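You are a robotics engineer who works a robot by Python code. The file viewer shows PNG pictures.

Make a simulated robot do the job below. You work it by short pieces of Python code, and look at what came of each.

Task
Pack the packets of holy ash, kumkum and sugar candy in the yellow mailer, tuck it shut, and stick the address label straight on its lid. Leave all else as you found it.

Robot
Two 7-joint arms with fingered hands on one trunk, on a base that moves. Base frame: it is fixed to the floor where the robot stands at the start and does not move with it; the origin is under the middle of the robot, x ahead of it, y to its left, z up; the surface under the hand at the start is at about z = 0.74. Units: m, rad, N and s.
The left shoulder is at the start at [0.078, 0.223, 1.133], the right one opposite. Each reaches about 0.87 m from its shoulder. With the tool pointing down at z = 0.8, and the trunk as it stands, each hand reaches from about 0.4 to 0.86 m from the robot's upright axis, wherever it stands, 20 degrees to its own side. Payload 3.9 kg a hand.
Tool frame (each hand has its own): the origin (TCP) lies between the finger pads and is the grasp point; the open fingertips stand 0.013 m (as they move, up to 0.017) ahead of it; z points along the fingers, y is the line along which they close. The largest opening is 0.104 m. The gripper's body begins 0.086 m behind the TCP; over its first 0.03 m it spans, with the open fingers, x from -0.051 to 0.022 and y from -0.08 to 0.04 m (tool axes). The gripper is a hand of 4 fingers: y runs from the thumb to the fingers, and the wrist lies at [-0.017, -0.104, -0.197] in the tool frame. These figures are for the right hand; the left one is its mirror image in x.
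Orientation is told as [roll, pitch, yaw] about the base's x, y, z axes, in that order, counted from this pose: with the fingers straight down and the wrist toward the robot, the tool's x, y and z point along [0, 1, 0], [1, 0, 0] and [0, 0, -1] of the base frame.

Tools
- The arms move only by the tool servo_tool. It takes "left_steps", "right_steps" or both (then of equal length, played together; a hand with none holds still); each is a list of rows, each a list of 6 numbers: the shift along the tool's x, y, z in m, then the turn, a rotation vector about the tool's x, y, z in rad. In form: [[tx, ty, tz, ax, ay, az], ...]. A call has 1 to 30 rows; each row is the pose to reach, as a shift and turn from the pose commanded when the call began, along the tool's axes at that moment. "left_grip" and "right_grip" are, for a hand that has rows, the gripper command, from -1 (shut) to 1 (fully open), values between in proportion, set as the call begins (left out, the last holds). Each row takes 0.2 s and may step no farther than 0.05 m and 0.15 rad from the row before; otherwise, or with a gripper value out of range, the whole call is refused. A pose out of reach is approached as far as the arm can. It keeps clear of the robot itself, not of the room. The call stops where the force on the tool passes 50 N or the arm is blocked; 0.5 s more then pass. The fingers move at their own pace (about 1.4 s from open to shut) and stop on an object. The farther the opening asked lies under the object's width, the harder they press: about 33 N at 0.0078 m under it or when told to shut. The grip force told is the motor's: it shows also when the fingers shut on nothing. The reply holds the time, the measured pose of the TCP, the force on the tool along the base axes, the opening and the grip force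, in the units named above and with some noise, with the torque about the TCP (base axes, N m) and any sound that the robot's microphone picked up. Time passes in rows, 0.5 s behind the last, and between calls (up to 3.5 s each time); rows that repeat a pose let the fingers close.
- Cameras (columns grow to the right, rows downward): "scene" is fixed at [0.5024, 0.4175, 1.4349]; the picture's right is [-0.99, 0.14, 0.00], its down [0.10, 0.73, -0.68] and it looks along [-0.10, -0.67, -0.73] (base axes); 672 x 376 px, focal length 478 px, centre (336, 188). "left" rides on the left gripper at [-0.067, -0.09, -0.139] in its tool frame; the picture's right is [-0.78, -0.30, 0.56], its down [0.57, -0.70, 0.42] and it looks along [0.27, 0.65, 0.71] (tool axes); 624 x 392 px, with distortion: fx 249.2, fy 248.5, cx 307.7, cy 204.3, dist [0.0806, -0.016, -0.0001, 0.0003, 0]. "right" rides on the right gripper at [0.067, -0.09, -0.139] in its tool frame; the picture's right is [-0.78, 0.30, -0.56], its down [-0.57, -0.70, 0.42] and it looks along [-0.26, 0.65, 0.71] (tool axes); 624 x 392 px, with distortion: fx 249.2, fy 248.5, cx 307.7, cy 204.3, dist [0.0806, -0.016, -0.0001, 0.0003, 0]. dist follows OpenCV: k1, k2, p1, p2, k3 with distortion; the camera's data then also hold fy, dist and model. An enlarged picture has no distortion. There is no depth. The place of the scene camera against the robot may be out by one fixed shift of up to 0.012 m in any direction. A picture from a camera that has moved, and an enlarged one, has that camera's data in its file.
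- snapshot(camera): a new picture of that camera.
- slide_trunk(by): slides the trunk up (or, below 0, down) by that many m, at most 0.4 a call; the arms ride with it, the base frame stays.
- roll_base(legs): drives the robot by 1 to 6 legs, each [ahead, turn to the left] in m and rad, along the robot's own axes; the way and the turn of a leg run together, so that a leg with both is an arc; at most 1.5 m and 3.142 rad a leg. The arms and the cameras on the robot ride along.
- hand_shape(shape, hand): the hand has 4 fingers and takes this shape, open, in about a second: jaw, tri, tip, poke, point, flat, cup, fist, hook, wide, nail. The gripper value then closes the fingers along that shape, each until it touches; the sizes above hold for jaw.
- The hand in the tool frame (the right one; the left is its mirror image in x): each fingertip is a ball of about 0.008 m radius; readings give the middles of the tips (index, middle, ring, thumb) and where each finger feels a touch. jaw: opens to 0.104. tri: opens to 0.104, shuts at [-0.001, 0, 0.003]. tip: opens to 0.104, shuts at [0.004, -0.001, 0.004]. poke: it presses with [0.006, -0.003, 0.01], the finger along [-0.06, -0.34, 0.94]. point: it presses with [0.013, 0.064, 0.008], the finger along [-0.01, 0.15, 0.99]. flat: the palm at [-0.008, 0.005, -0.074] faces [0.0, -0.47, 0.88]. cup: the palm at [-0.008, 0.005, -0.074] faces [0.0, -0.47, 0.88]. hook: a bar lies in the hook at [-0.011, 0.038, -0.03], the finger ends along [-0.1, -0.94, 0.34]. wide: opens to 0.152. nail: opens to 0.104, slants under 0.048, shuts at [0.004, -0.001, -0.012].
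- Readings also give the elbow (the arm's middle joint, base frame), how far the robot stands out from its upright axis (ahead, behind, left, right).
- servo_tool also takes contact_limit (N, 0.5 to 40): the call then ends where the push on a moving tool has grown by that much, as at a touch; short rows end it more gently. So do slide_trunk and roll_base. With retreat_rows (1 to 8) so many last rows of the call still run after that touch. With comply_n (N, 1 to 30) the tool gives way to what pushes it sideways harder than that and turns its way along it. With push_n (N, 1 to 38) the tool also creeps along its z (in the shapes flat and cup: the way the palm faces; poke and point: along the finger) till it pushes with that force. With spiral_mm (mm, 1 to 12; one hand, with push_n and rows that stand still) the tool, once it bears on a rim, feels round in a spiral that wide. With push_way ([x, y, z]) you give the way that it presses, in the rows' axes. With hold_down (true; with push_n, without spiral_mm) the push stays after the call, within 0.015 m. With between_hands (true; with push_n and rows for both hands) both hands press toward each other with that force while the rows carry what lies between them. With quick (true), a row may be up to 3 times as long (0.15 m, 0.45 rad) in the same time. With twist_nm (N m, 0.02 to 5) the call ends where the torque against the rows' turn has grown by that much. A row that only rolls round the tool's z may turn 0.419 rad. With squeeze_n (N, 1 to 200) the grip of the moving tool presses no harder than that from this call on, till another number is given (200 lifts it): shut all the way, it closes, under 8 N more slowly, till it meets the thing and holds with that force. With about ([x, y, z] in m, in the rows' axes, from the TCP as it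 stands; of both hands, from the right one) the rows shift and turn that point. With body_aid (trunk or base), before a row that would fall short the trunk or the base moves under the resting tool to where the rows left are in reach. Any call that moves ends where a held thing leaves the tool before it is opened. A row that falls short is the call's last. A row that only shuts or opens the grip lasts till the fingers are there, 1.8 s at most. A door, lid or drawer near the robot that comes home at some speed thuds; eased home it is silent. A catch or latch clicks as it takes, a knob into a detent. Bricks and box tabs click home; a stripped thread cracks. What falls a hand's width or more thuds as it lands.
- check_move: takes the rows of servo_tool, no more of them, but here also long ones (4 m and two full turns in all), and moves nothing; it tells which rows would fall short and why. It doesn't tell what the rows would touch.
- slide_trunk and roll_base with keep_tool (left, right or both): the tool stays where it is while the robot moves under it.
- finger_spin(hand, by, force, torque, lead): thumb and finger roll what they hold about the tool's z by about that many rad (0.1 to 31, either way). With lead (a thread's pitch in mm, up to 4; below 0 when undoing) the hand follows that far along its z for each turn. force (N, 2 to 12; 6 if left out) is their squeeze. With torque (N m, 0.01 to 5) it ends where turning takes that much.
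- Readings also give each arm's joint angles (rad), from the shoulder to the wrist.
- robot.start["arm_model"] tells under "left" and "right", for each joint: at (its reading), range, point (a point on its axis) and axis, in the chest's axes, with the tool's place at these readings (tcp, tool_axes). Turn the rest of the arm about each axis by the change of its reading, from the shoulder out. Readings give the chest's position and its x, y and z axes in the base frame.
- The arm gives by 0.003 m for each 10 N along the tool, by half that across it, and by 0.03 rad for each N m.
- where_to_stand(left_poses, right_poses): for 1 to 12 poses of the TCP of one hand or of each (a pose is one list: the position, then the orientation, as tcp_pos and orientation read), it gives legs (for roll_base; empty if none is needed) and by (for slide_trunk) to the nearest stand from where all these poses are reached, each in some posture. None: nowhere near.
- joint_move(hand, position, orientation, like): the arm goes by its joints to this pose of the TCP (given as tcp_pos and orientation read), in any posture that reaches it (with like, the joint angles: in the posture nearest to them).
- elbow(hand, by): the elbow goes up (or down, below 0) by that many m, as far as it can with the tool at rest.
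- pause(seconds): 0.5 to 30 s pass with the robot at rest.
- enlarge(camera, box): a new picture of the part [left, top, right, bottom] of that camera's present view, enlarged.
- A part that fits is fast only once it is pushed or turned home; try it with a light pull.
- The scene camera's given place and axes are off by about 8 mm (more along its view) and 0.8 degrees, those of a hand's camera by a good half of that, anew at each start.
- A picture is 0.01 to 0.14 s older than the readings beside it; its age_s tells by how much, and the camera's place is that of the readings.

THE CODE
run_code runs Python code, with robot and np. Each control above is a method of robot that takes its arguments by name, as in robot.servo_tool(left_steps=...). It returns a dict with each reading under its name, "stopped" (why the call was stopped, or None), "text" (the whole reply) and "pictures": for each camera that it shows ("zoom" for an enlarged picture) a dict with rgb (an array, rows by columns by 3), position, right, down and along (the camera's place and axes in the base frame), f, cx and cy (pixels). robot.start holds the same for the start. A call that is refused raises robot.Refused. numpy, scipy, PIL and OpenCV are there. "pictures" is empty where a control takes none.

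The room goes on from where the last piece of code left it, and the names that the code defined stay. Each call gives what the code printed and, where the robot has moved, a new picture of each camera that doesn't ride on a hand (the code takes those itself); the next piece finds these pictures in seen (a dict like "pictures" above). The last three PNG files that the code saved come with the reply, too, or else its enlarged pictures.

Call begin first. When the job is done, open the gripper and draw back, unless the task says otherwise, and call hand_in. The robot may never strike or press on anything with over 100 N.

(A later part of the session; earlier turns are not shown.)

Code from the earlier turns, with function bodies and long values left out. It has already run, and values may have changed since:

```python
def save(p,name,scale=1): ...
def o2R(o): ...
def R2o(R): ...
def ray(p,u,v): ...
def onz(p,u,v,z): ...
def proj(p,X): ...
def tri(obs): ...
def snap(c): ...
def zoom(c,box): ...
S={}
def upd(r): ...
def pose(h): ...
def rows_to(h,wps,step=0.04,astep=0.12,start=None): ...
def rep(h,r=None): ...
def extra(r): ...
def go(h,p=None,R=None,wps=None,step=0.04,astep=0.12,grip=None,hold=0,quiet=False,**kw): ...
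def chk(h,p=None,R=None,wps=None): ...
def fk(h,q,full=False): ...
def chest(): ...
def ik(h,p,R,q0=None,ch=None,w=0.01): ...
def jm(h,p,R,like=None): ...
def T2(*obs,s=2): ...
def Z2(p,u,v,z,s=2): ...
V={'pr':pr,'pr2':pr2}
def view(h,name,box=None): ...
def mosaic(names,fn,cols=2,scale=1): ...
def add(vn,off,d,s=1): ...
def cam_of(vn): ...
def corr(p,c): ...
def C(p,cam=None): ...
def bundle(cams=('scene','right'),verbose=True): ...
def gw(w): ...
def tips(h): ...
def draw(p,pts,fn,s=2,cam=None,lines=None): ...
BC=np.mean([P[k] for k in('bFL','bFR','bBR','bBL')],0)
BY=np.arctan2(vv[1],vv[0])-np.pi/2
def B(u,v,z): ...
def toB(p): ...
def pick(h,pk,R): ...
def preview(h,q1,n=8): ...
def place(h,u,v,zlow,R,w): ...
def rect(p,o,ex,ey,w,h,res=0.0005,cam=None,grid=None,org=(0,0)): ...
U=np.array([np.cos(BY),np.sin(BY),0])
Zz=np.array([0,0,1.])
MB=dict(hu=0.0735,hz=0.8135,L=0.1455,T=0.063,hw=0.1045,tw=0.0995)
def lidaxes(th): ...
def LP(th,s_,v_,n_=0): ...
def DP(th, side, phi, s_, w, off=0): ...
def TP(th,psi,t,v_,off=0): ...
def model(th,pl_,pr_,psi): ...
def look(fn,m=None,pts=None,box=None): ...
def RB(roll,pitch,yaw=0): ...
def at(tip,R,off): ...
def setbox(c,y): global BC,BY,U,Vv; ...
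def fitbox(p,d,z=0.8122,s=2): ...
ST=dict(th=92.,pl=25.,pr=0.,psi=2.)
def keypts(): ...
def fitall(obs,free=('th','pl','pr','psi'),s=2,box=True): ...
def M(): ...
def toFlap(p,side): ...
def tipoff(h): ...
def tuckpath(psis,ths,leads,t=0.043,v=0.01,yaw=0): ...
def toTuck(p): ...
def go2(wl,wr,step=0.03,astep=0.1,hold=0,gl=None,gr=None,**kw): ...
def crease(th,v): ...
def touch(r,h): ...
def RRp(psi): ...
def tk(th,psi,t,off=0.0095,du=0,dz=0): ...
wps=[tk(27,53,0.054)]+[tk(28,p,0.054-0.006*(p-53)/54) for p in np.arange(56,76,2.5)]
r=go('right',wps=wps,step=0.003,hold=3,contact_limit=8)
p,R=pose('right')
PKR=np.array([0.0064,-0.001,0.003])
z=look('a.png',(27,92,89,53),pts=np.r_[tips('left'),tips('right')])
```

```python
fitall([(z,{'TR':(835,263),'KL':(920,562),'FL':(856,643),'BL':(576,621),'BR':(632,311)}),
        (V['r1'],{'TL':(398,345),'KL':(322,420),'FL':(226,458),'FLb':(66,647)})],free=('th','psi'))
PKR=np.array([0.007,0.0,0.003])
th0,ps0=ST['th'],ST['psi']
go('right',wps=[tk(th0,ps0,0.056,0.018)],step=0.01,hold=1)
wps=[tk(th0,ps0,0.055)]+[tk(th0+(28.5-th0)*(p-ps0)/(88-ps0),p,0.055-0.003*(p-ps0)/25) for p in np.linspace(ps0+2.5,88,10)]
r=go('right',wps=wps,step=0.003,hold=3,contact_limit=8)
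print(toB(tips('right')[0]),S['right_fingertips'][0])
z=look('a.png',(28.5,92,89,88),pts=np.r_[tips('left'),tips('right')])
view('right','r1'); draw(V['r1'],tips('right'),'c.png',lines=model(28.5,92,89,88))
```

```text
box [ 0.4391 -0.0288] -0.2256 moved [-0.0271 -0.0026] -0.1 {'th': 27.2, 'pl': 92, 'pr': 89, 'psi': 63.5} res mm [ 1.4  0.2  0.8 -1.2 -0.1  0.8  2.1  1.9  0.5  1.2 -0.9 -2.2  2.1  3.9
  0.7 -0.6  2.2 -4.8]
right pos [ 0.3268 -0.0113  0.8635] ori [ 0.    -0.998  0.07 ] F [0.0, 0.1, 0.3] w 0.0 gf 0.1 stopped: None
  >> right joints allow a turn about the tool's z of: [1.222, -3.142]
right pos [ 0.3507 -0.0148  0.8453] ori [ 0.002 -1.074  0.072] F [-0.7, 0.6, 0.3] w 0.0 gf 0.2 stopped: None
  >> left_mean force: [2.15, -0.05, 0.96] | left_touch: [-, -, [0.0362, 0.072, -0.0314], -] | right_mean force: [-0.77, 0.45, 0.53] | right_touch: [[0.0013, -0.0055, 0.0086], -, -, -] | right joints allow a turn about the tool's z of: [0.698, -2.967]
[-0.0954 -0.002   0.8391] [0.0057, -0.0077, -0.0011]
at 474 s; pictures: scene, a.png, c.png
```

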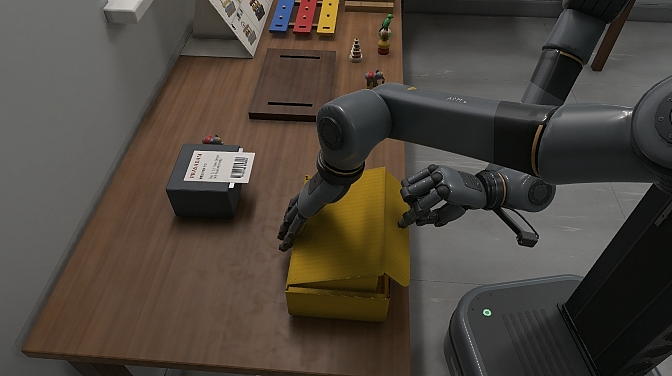

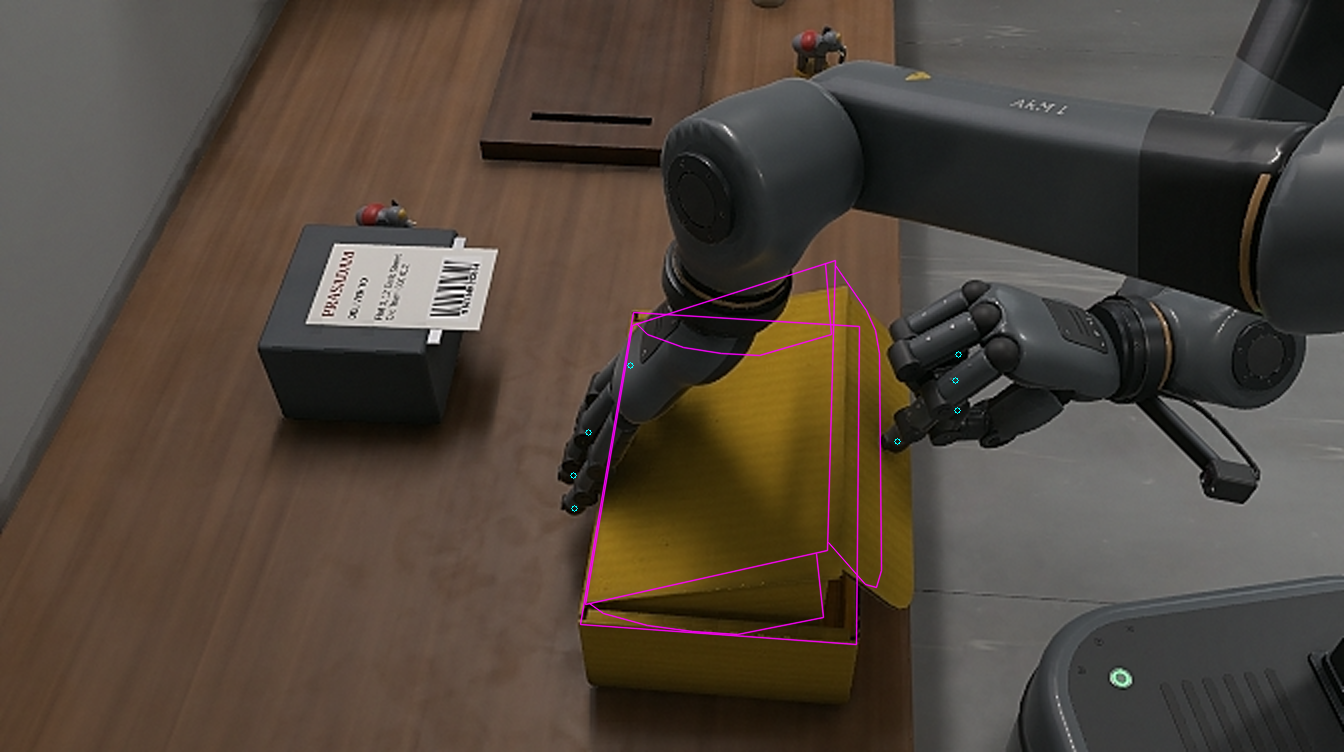

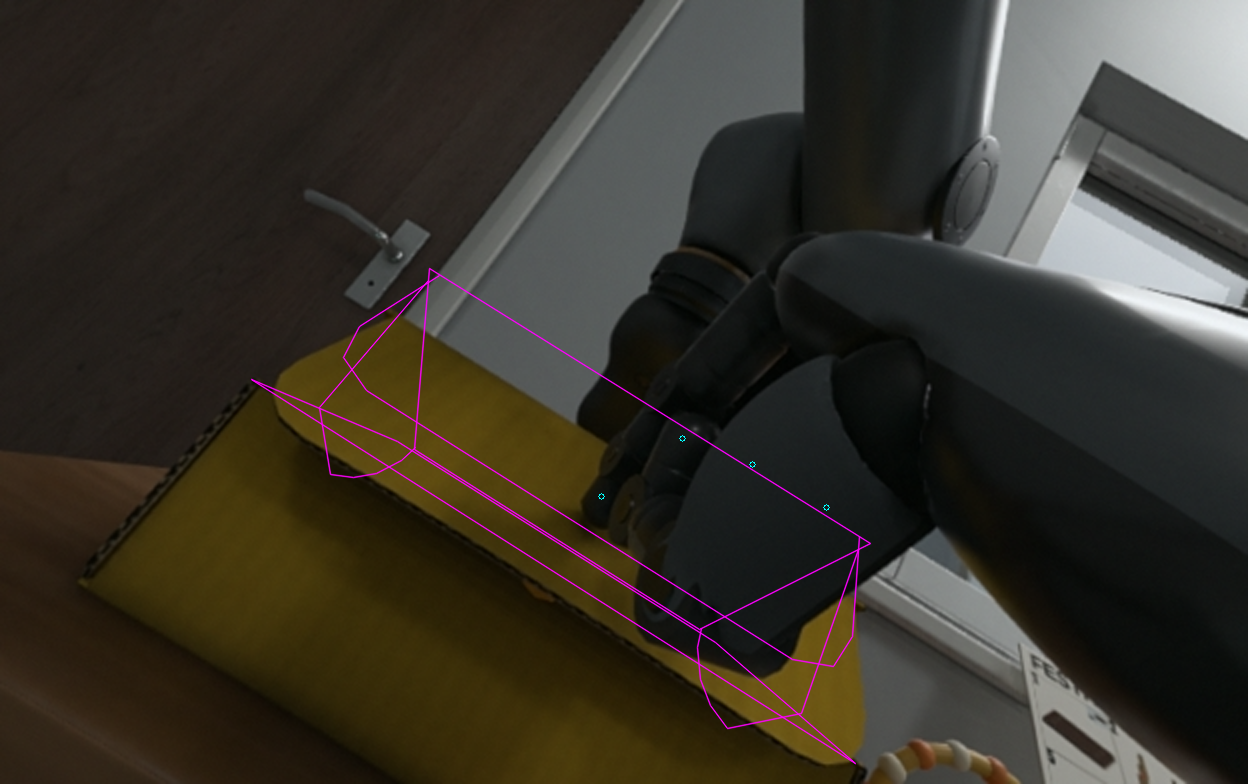

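```python
p,R=pose('right')
go('right',wps=[(p-U*0.02+Zz*0.02,R),(p-U*0.075+Zz*0.02,RB(0,np.radians(-40),0))],step=0.01)
r=upd(robot.hand_shape(shape='jaw',hand='right'))
p,R=pose('right')
go('right',p,R,grip=-1,hold=8,squeeze_n=20)
print(S['right_fingertips'],S['right_joint angles'])
z=look('a.png',(27,92,89,63),pts=np.r_[tips('left'),tips('right')])
view('right','r1'); draw(V['r1'],tips('right'),'c.png',lines=model(27,92,89,63))
zz=look('b.png',None,pts=tips('right'),box=[400,160,520,260])
print(S['right_fingertips'])
```

```text
right pos [0.2775 0.0001 0.864 ] ori [-0.005 -0.695 -0.22 ] F [-0.5, 0.4, -0.1] w 0.0 gf 0.0 stopped: None
  >> right joints allow a turn about the tool's z of: [0.349, -1.047]
right pos [0.2777 0.0001 0.864 ] ori [-0.005 -0.696 -0.22 ] F [0.6, 0.7, 0.5] w 0.0002 gf 19.8 stopped: None
  >> left_mean force: [0.09, -0.03, -0.07] | right_mean force: [0.01, 0.01, -0.02] | right joints allow a turn about the tool's z of: [0.349, -1.047]
[[0.0075, 0.0029, 0.0042], [-0.0116, 0.0032, 0.003], [-0.03, 0.004, 0.0004], [-0.0008, -0.0039, 0.0025]] [-0.333, 0.065, -0.878, 1.358, -1.792, -1.04, 1.983]
[[0.0075, 0.0029, 0.0042], [-0.0116, 0.0032, 0.003], [-0.03, 0.004, 0.0004], [-0.0008, -0.0039, 0.0025]]
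at 484 s; pictures: scene, a.png, c.png, b.png
```

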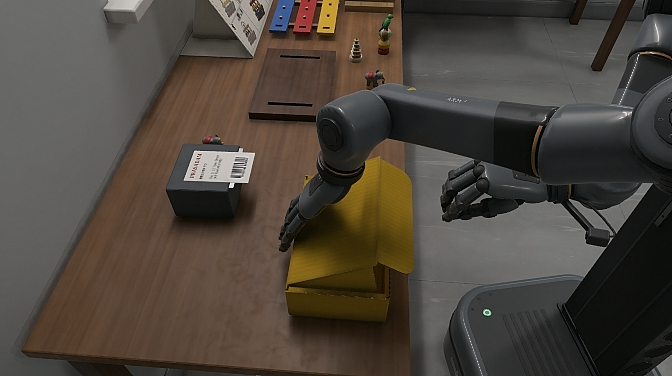

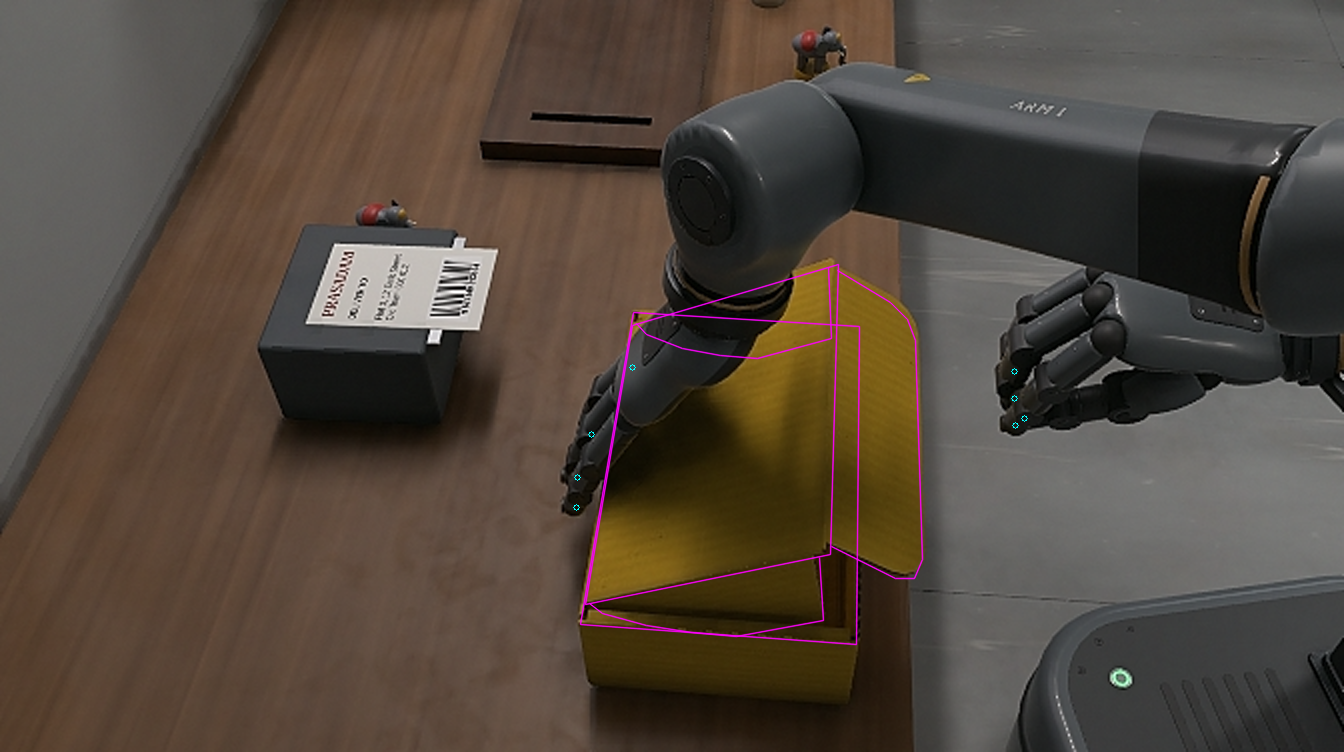

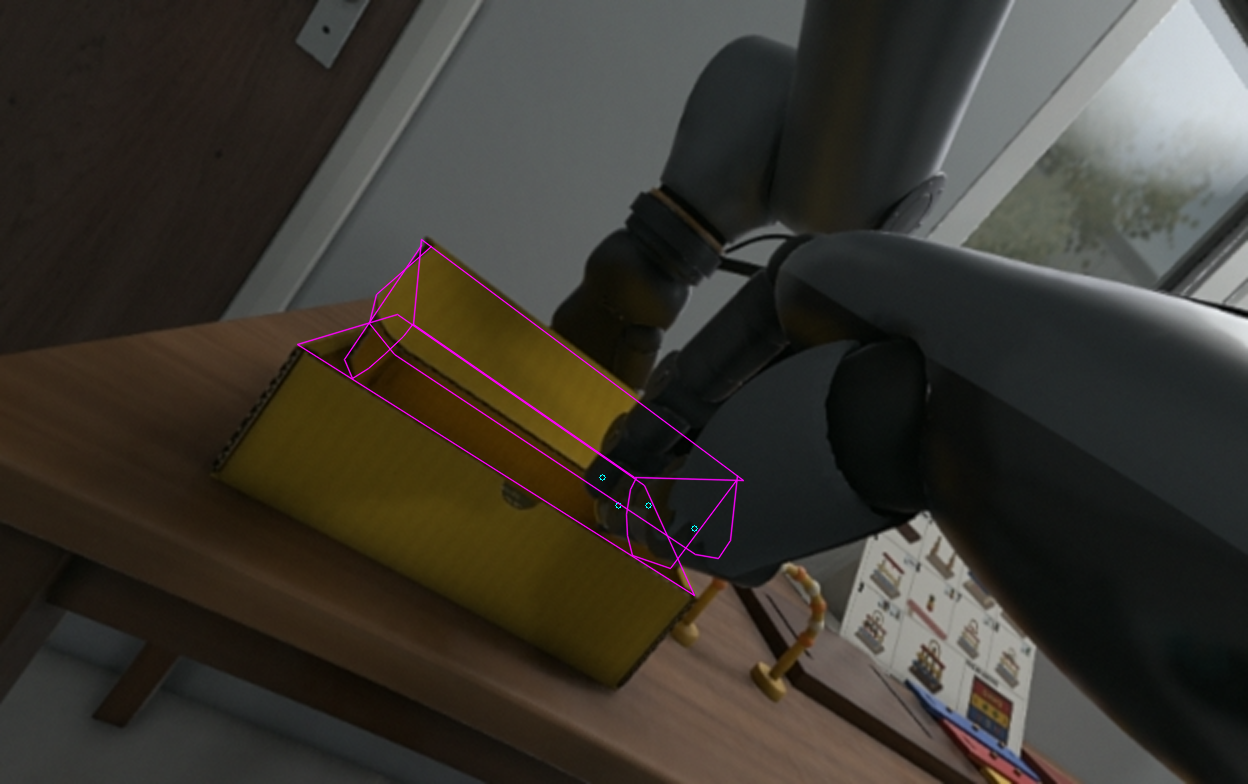

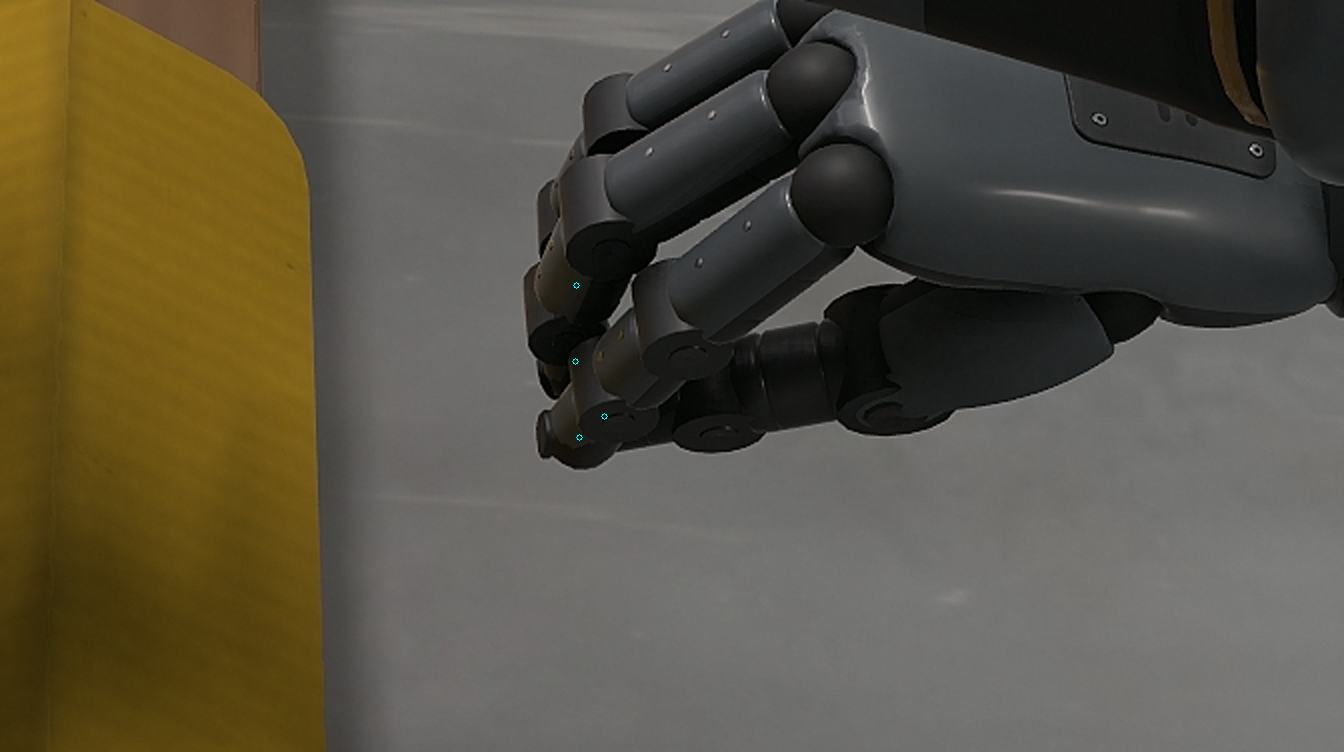

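```python
fitall([(z,{'TR':(832,259),'KL':(920,562),'FL':(856,643),'BL':(581,622),'BR':(634,311)}),
        (V['r1'],{'TL':(427,237),'KL':(398,345),'FL':(299,345),'FLb':(213,470),'FRb':(620,688),'FR':(695,595)})],free=('th','psi'))
tipB=toB(TP(ST['th'],ST['psi'],0.063,0)); print('tuck tip',tipB)
RR=RB(0,np.radians(-43),0)
zt=0.828
chk('right',wps=[(B(-0.14,0.015,zt),RR),(B(-0.07,0.015,zt),RR)])
go('right',B(-0.135,0.015,zt),RR,step=0.012,hold=1)
r=go('right',B(-0.100,0.015,zt),RR,step=0.003,hold=3,contact_limit=9)
print(toB(tips('right')),S['right_fingertips'])
z=look('a.png',(31,92,89,85),pts=np.r_[tips('left'),tips('right')])
view('right','r1'); draw(V['r1'],tips('right'),'c.png',lines=model(31,92,89,85))
```

```text
box [ 0.4385 -0.0299] -0.2286 moved [-0.0276 -0.0036] -0.3 {'th': 28.2, 'pl': 92, 'pr': 89, 'psi': 64.4} res mm [ 2.8  0.3 -0.1 -3.3 -0.2 -0.  -0.6  0.1 -0.   0.3  0.  -0.6  0.6  1.6
  0.2  0.8 -0.6 -0.7 -1.  -1.4 -0.4  1.1]
tuck tip [-0.1055  0.      0.845 ]
every row is in reach
right fingertips at the last pose, as now bent (base frame): [[0.38, 0.008, 0.827], [0.375, -0.01, 0.827], [0.37, -0.028, 0.83], [0.372, 0.001, 0.823]]
right pos [0.3114 0.0158 0.8289] ori [-0.003 -0.75  -0.233] F [0.1, -0.4, 0.1] w 0.0002 gf 19.9 stopped: None
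  >> right joints allow a turn about the tool's z of: [0.175, -1.047]
right pos [0.3431 0.0082 0.8282] ori [ 0.009 -0.753 -0.231] F [-2.8, 1.6, -0.2] w 0.0002 gf 19.6 stopped: None
  >> left_mean force: [4.03, -1.09, 2.54] | left_touch: [[-0.0154, 0.0726, -0.0307], -, -, -] | right_mean force: [-2.16, 1.11, 0.35] | right_touch: [-, [-0.011, 0.0319, -0.0121], -, -] | right joints allow a turn about the tool's z of: [0.175, -1.047]
[[-0.0966  0.023   0.8272]
 [-0.0985  0.0049  0.8271]
 [-0.0983 -0.0146  0.8304]
 [-0.1027  0.0147  0.8237]] [[0.0075, 0.0029, 0.0042], [-0.0106, 0.0015, 0.0028], [-0.03, 0.004, 0.0004], [-0.0008, -0.0039, 0.0025]]
at 489 s; pictures: scene, a.png, c.png
```

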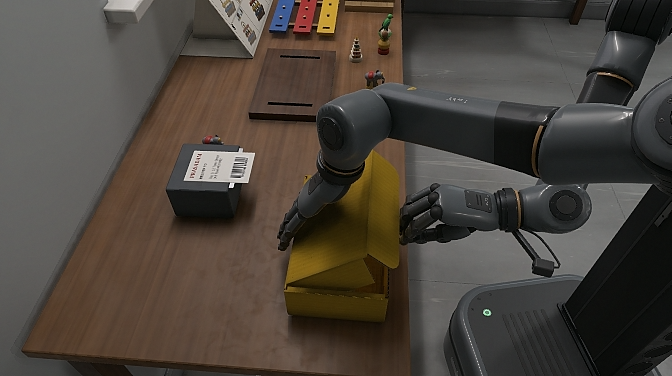

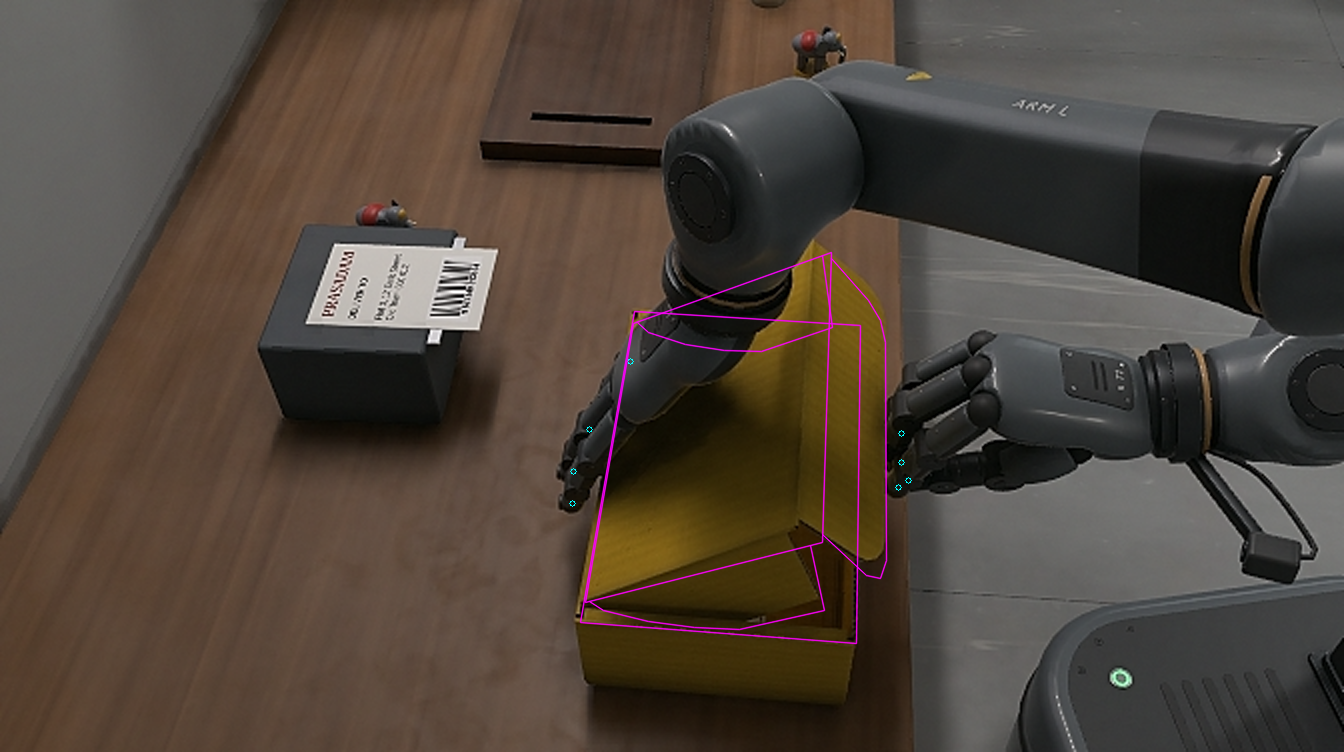

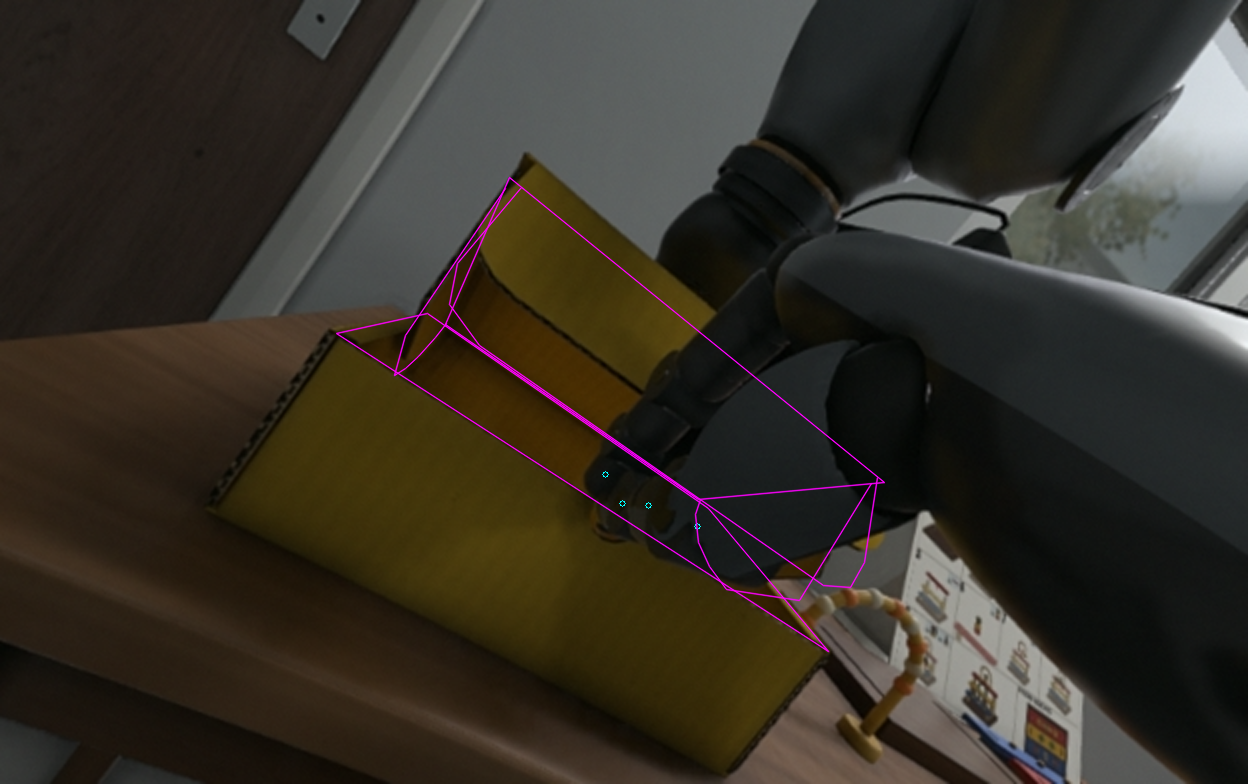

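```python
fitall([(z,{'TR':(812,240),'TL':(799,522),'FL':(854,643),'BL':(577,620),'BR':(632,311)}),
        (V['r1'],{'TL':(526,153),'KL':(510,293),'FL':(333,331),'FLb':(208,510),'FRb':(728,775),'FR':(829,652)})],free=('th','psi'))
print('tuck tip',toB(TP(ST['th'],ST['psi'],0.063,0)))
CP=np.array([-0.011,0.0319,-0.0121])
print('contact',toB(pose('right')[0]+pose('right')[1]@CP))
def utip(psi,zt):
    d2=MB['L']**2+MB['T']**2+2*MB['L']*MB['T']*np.cos(np.radians(psi)); return MB['hu']-np.sqrt(d2-(zt-MB['hz'])**2)
R2=RB(0,np.radians(-33),0)
w=at(B(utip(104,0.854)-0.001,0.004,0.854),R2,CP); print(toB(w[0]))
chk('right',wps=[w])
```

```text
box [ 0.439  -0.0297] -0.2356 moved [-0.0271 -0.0035] -0.7 {'th': 37.6, 'pl': 92, 'pr': 89, 'psi': 84.7} res mm [ 3.4 -3.1  1.4  2.  -0.3  0.6  0.4  0.9  1.7  0.1  1.9 -1.   0.1  0.
  0.6  0.5  1.4 -3.4  0.9 -2.3 -1.5 -0.3]
tuck tip [-0.0847 -0.      0.8562]
contact [-0.087   0.0034  0.8588]
[-0.0857  0.015   0.8265]
every row is in reach
right fingertips at the last pose, as now bent (base frame): [[0.366, 0.011, 0.823], [0.36, -0.006, 0.823], [0.356, -0.025, 0.827], [0.357, 0.005, 0.821]]
at 489 s; pictures: scene
```

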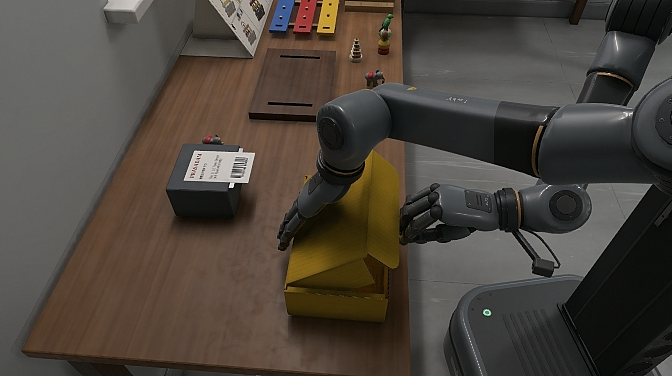

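```python
w=at(B(utip(106,0.854)-0.001,0.004,0.8545),R2,CP)
r=go('right',wps=[w],step=0.002,astep=0.02,hold=3,contact_limit=9)
print(toB(tips('right')),S['right_fingertips'])
z=look('a.png',(41,92,89,105),pts=np.r_[tips('left'),tips('right')])
view('right','r1'); draw(V['r1'],tips('right'),'c.png',lines=model(41,92,89,105))
```

```text
right pos [0.3615 0.0052 0.8261] ori [ 0.001 -0.577 -0.234] F [-3.7, 0.0, -0.7] w 0.0002 gf 19.8 stopped: None
  >> left_mean force: [2.91, -0.56, 2.11] | left_touch: [-, -, [0.0384, 0.077, -0.0337], [-0.042, 0.0548, -0.0398]] | right_mean force: [-3.32, 0.71, 0.15] | right_touch: [-, [-0.0114, 0.0338, -0.0132], -, -] | right joints allow a turn about the tool's z of: [0.175, -2.094]
[[-0.0788  0.0233  0.8242]
 [-0.0807  0.0052  0.8246]
 [-0.0799 -0.0142  0.8279]
 [-0.0854  0.015   0.8219]] [[0.0075, 0.0029, 0.0042], [-0.0106, 0.0015, 0.0028], [-0.03, 0.004, 0.0004], [-0.0008, -0.0039, 0.0025]]
at 493 s; pictures: scene, a.png, c.png
```

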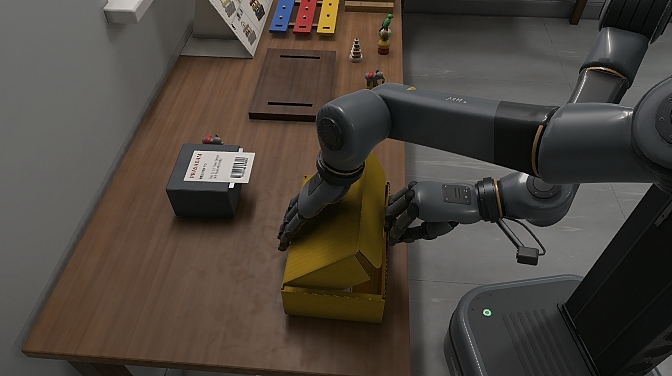

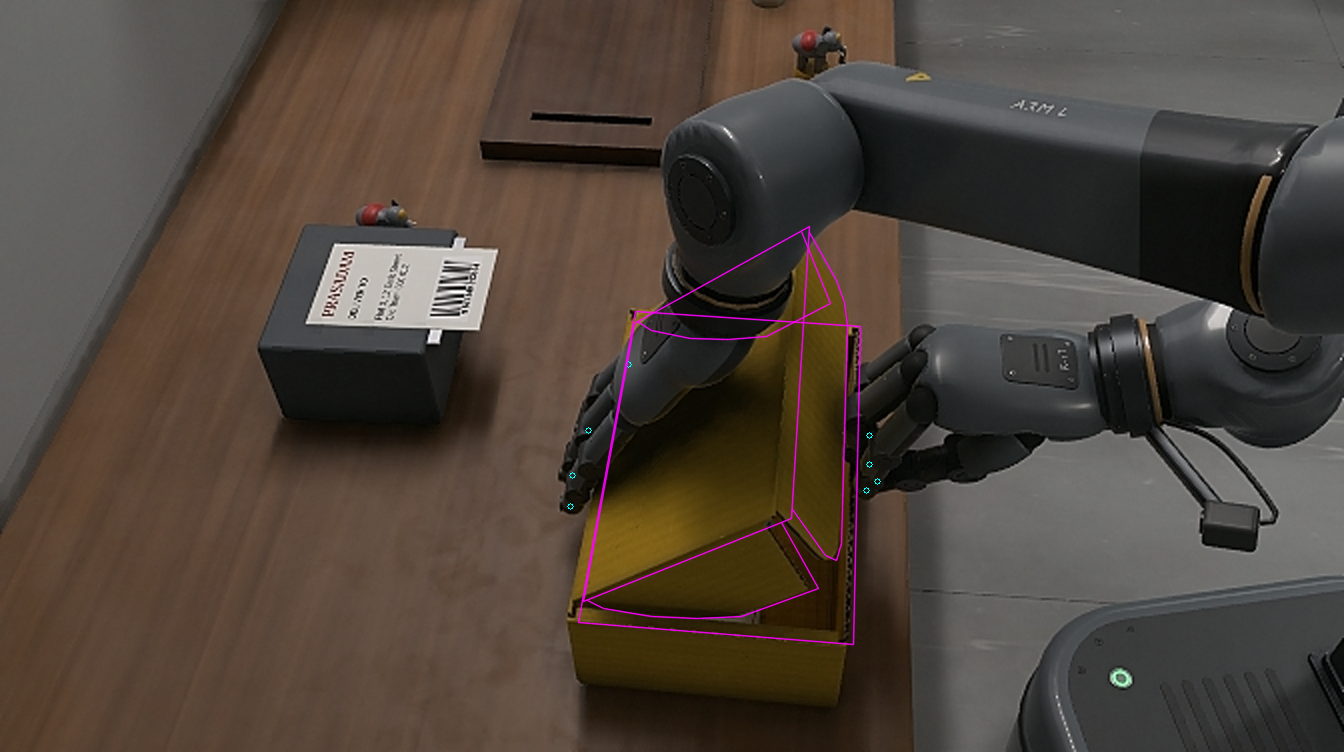

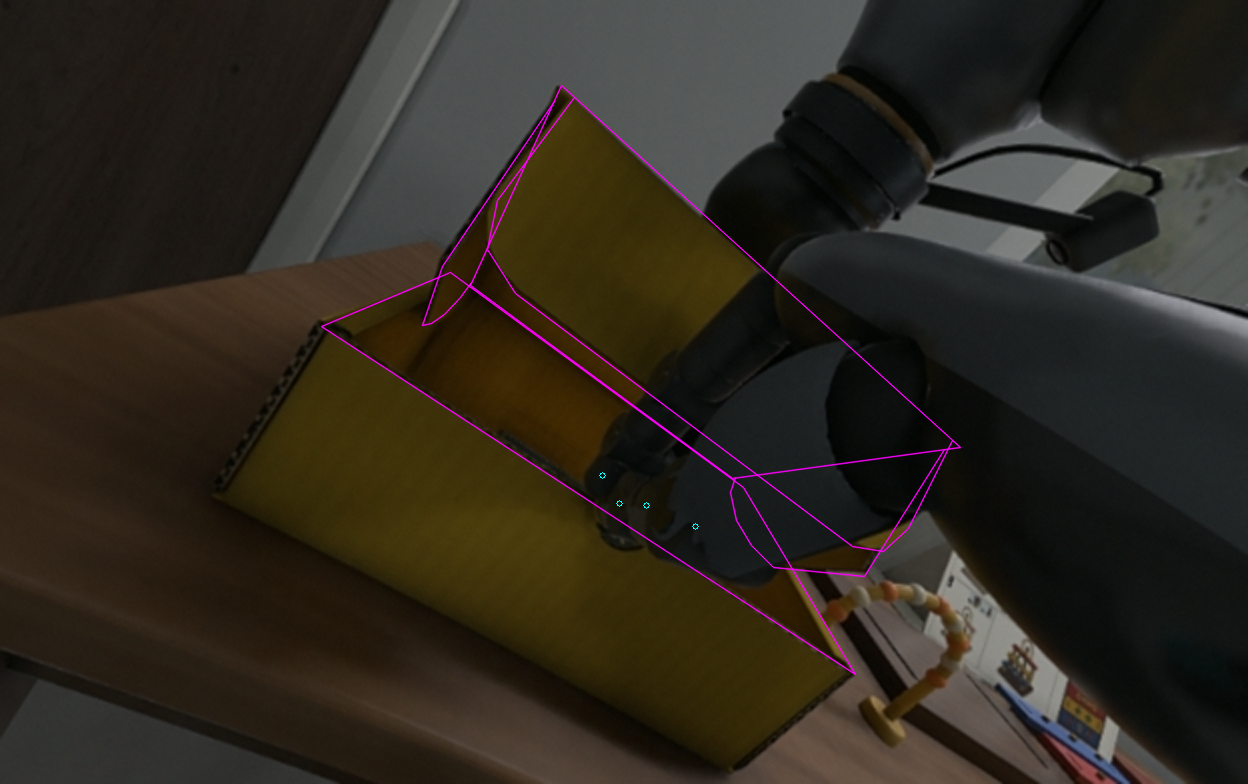

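```python
fitall([(z,{'TL':(777,513),'FL':(846,643),'BL':(568,619),'BR':(631,310)}),
        (V['r1'],{'TL':(559,87),'FL':(320,322),'FLb':(213,493),'FRb':(733,772),'FR':(853,672)})],free=('th',))
CP=np.array([-0.0114,0.0338,-0.0132])
c=toB(pose('right')[0]+pose('right')[1]@CP); print('contact',c)
d2=(MB['hu']-c[0])**2+(c[2]-MB['hz'])**2; print('psi from contact',np.degrees(np.arccos((d2-MB['L']**2-MB['T']**2)/(2*MB['L']*MB['T']))))
R3=RB(0,np.radians(-26),0)
w=at(B(utip(109,0.852)-0.001,c[1],0.852),R3,CP); print(toB(w[0]))
r=go('right',wps=[w],step=0.002,astep=0.02,hold=3,contact_limit=6)
c=toB(pose('right')[0]+pose('right')[1]@CP); print('contact',c)
z=look('a.png',(42,92,89,108),pts=np.r_[tips('left'),tips('right')])
view('right','r1'); draw(V['r1'],tips('right'),'c.png',lines=model(42,92,89,108))
```

```text
box [ 0.4413 -0.0302] -0.2511 moved [-0.0248 -0.0039] -1.5 {'th': 41.7, 'pl': 92, 'pr': 89, 'psi': 84.7} res mm [ 1.9  1.6 -0.3  1.4  1.4  0.1  2.  -0.   1.4 -1.5  1.4  0.   1.1 -2.
  1.5 -1.1 -1.   0. ]
contact [-0.0647  0.0034  0.8556]
psi from contact 103.4741600358027
[-0.0851  0.0148  0.8253]
right pos [0.3634 0.005  0.826 ] ori [-0.002 -0.458 -0.25 ] F [-2.7, 0.0, -0.1] w 0.0002 gf 19.8 stopped: None
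  >> left_mean force: [3.69, -0.81, 2.82] | left_touch: [-, -, [0.0377, 0.0759, -0.0339], [-0.0433, 0.0548, -0.0389]] | right_mean force: [-2.42, 0.25, 0.18] | right_touch: [-, [-0.0111, 0.0335, -0.0145], -, -] | right joints allow a turn about the tool's z of: [0.175, -1.745]
contact [-0.0597  0.0034  0.8528]
at 496 s; pictures: scene, a.png, c.png
```

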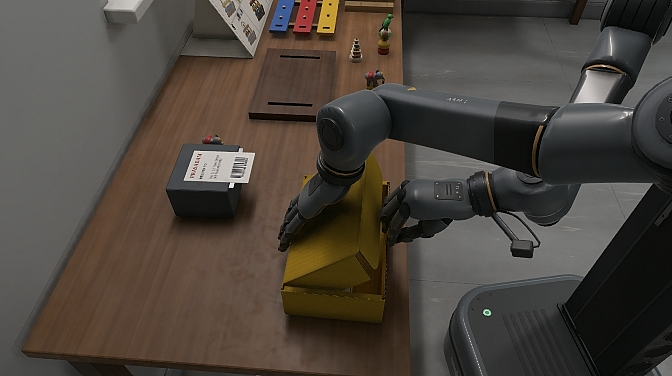

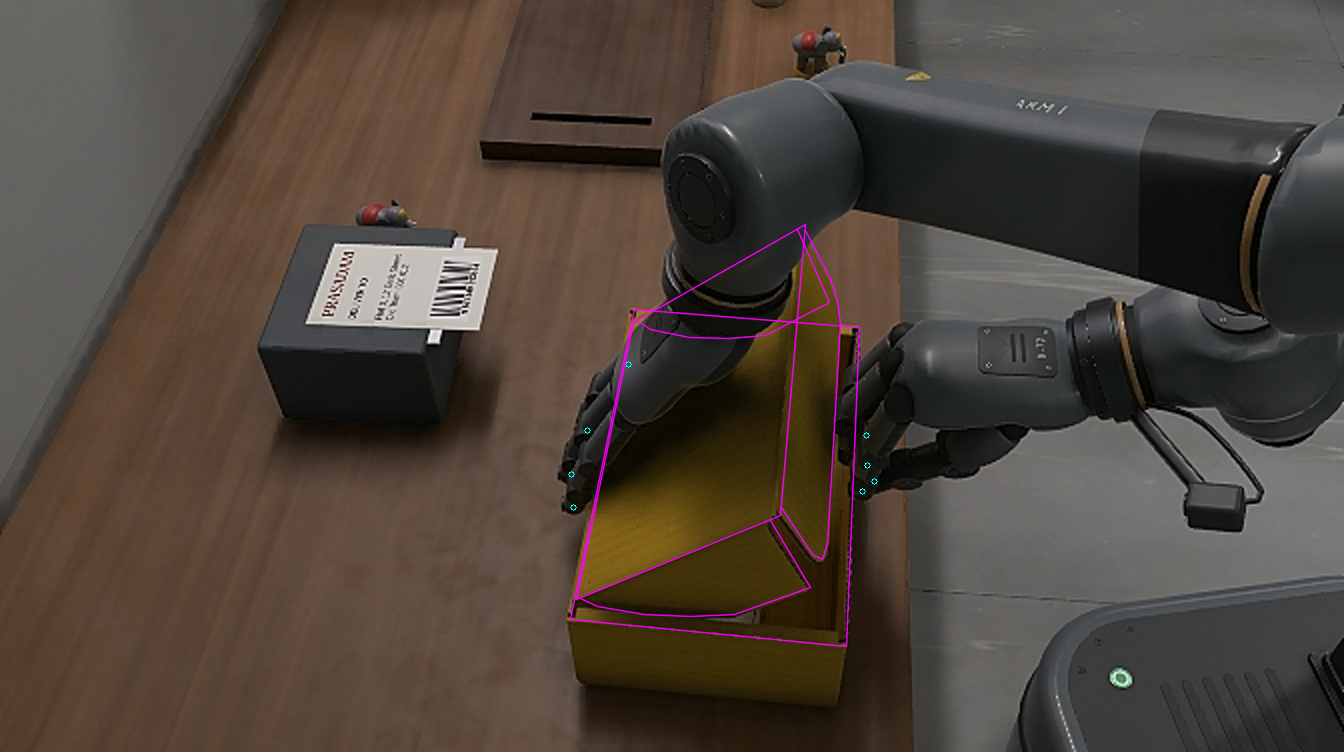

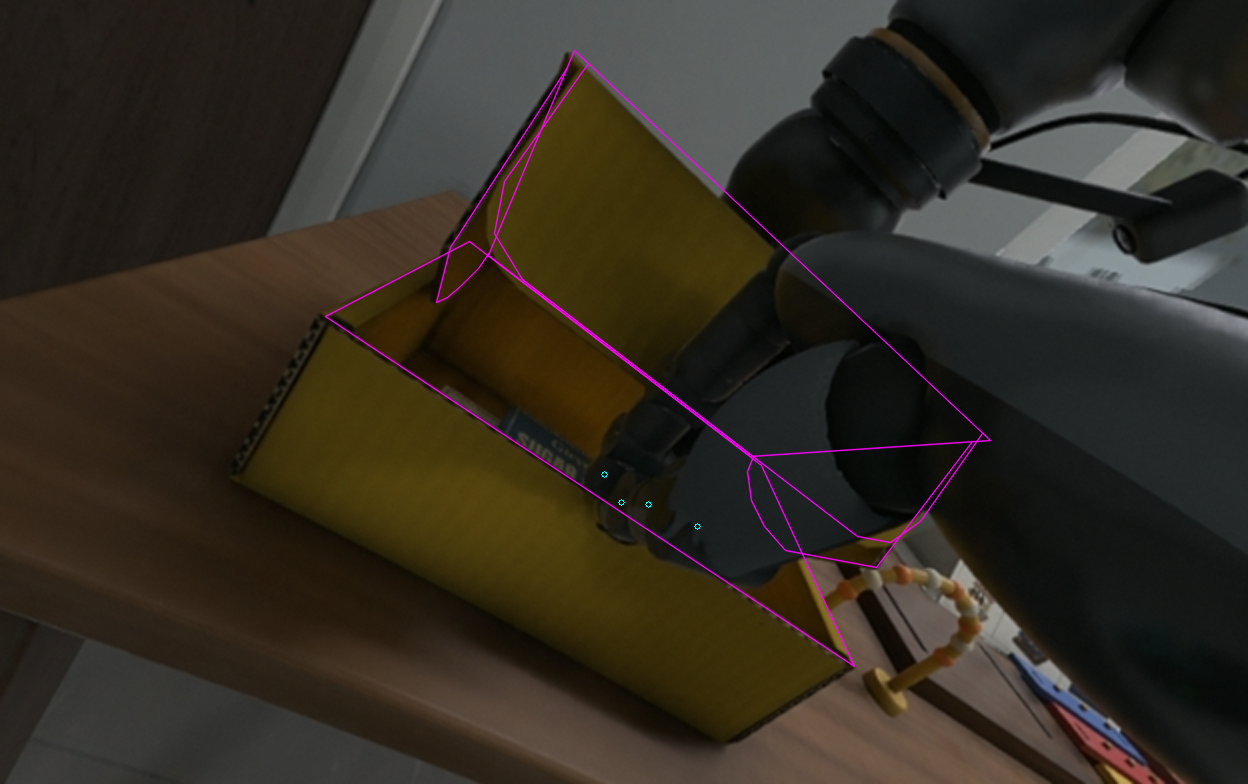

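```python
p,R=pose('right')
go('right',wps=[(p-U*0.035+Zz*0.002,RB(0,np.radians(-36),0)),(p-U*0.06+Zz*0.01,RB(0,np.radians(-50),0))],step=0.004,astep=0.05,hold=1)
z=look('a.png',(33,92,89,80),pts=np.r_[tips('left'),tips('right')])
view('right','r1'); draw(V['r1'],tips('right'),'c.png',lines=model(33,92,89,80))
```

```text
right pos [0.3055 0.0203 0.8353] ori [ 0.005 -0.87  -0.257] F [-0.3, -0.1, 0.1] w 0.0002 gf 19.8 stopped: None
  >> right joints allow a turn about the tool's z of: [0.175, -1.396]
at 500 s; pictures: scene, a.png, c.png
```

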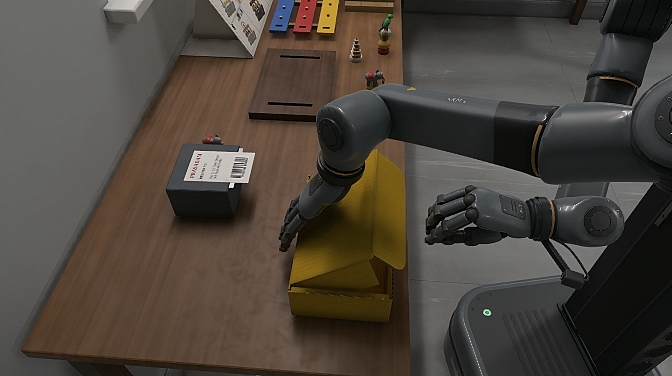

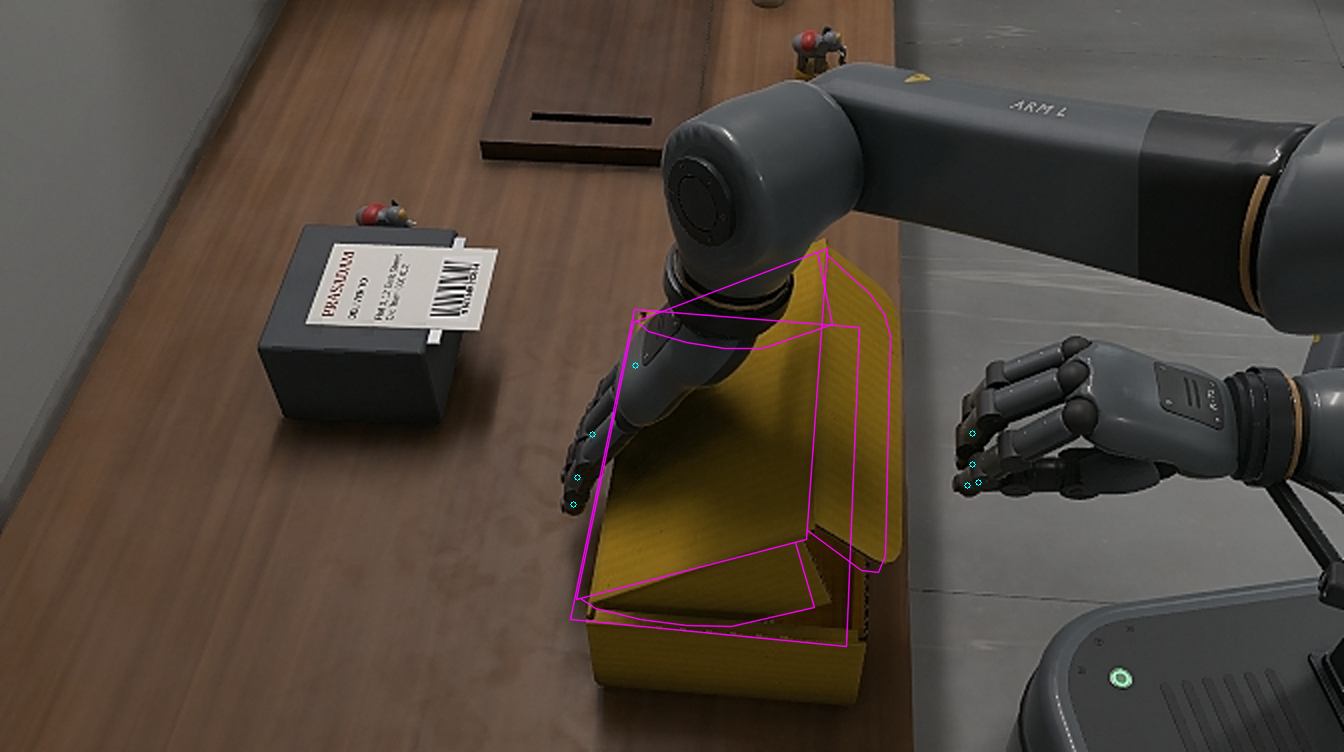

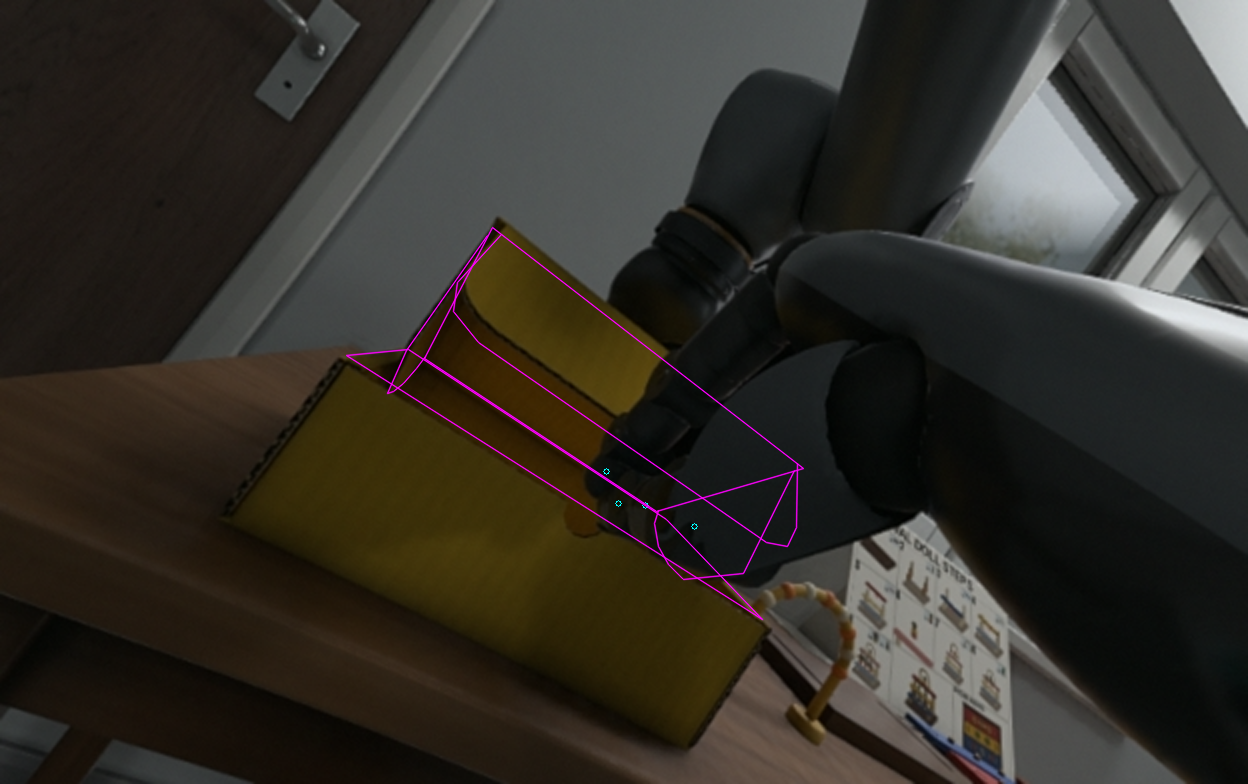

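```python
fitall([(z,{'TR':(825,239),'TL':(814,528),'KL':(901,550),'FL':(865,643),'BL':(587,620),'BR':(639,310)}),
        (V['r1'],{'TL':(498,218),'KL':(487,322),'FL':(342,360),'FLb':(221,517),'FRb':(690,747),'FR':(768,628)})],free=('th','psi'))
FB=np.array([-0.011,0.0025,0.003])   # middle fingertip ball
RF=RB(0,np.radians(-58),0)
def fk_(th,psi,t,off=0.0115,du=0): return at(TP(th,psi,t,0.002,off)+U*du,RF,FB)
th0,ps0=ST['th'],ST['psi']
p,R=pose('right')
a=fk_(th0,ps0,0.042,0.022)
chk('right',wps=[a,fk_(30,107,0.038,du=0.01),fk_(17,102,0.038,du=0.01)])
go('right',wps=[(p+Zz*0.035,RF),a],step=0.012,hold=1)
wps=[fk_(th0,ps0,0.042)]+[fk_(th0+(33-th0)*s,ps0+(100-ps0)*s,0.042-0.003*s,du=0.008*s) for s in np.linspace(0.125,1,8)]
r=go('right',wps=wps,step=0.003,hold=3,contact_limit=9)
print(toB(tips('right')),S['right_fingertips'])
z=look('a.png',(33,92,89,100),pts=np.r_[tips('left'),tips('right')])
view('right','r1'); draw(V['r1'],tips('right'),'c.png',lines=model(33,92,89,100))
```

```text
box [ 0.4343 -0.0283] -0.2334 moved [-0.0318 -0.0021] -0.5 {'th': 35.9, 'pl': 92, 'pr': 89, 'psi': 79.8} res mm [ 2.6  0.6  1.5  1.7 -0.6 -2.5 -1.1  1.1  0.   1.7  1.6  1.4  1.4 -1.9
  2.4  1.1  0.2 -0.7  2.  -3.   1.2 -2.2  0.5 -1. ]
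every row is in reach
right fingertips at the last pose, as now bent (base frame): [[0.371, 0.006, 0.82], [0.365, -0.011, 0.818], [0.359, -0.029, 0.822], [0.364, 0.0, 0.814]]
right pos [0.3461 0.0051 0.8844] ori [-0.001 -1.009 -0.234] F [0.1, 0.2, 0.0] w 0.0002 gf 19.5 stopped: None
  >> right joints allow a turn about the tool's z of: [0.349, -1.396]
right pos [0.3685 0.0008 0.8616] ori [-0.001 -1.019 -0.234] F [-2.8, 0.1, 1.1] w 0.0002 gf 20.5 stopped: None
  >> left_mean force: [1.36, -0.72, -0.18] | left_touch: [[-0.0149, 0.0748, -0.0352], -, [0.0379, 0.076, -0.0348], -] | right_mean force: [-2.29, 1.03, 1.1] | right joints allow a turn about the tool's z of: [0.175, -1.396]
[[-0.0659  0.0197  0.8625]
 [-0.0658  0.0023  0.8625]
 [-0.0684 -0.0169  0.8648]
 [-0.0698  0.0123  0.8575]] [[0.0066, 0.0033, 0.0037], [-0.0108, 0.0034, 0.0038], [-0.03, 0.004, 0.0004], [-0.0008, -0.003, 0.003]]
at 506 s; pictures: scene, a.png, c.png
```

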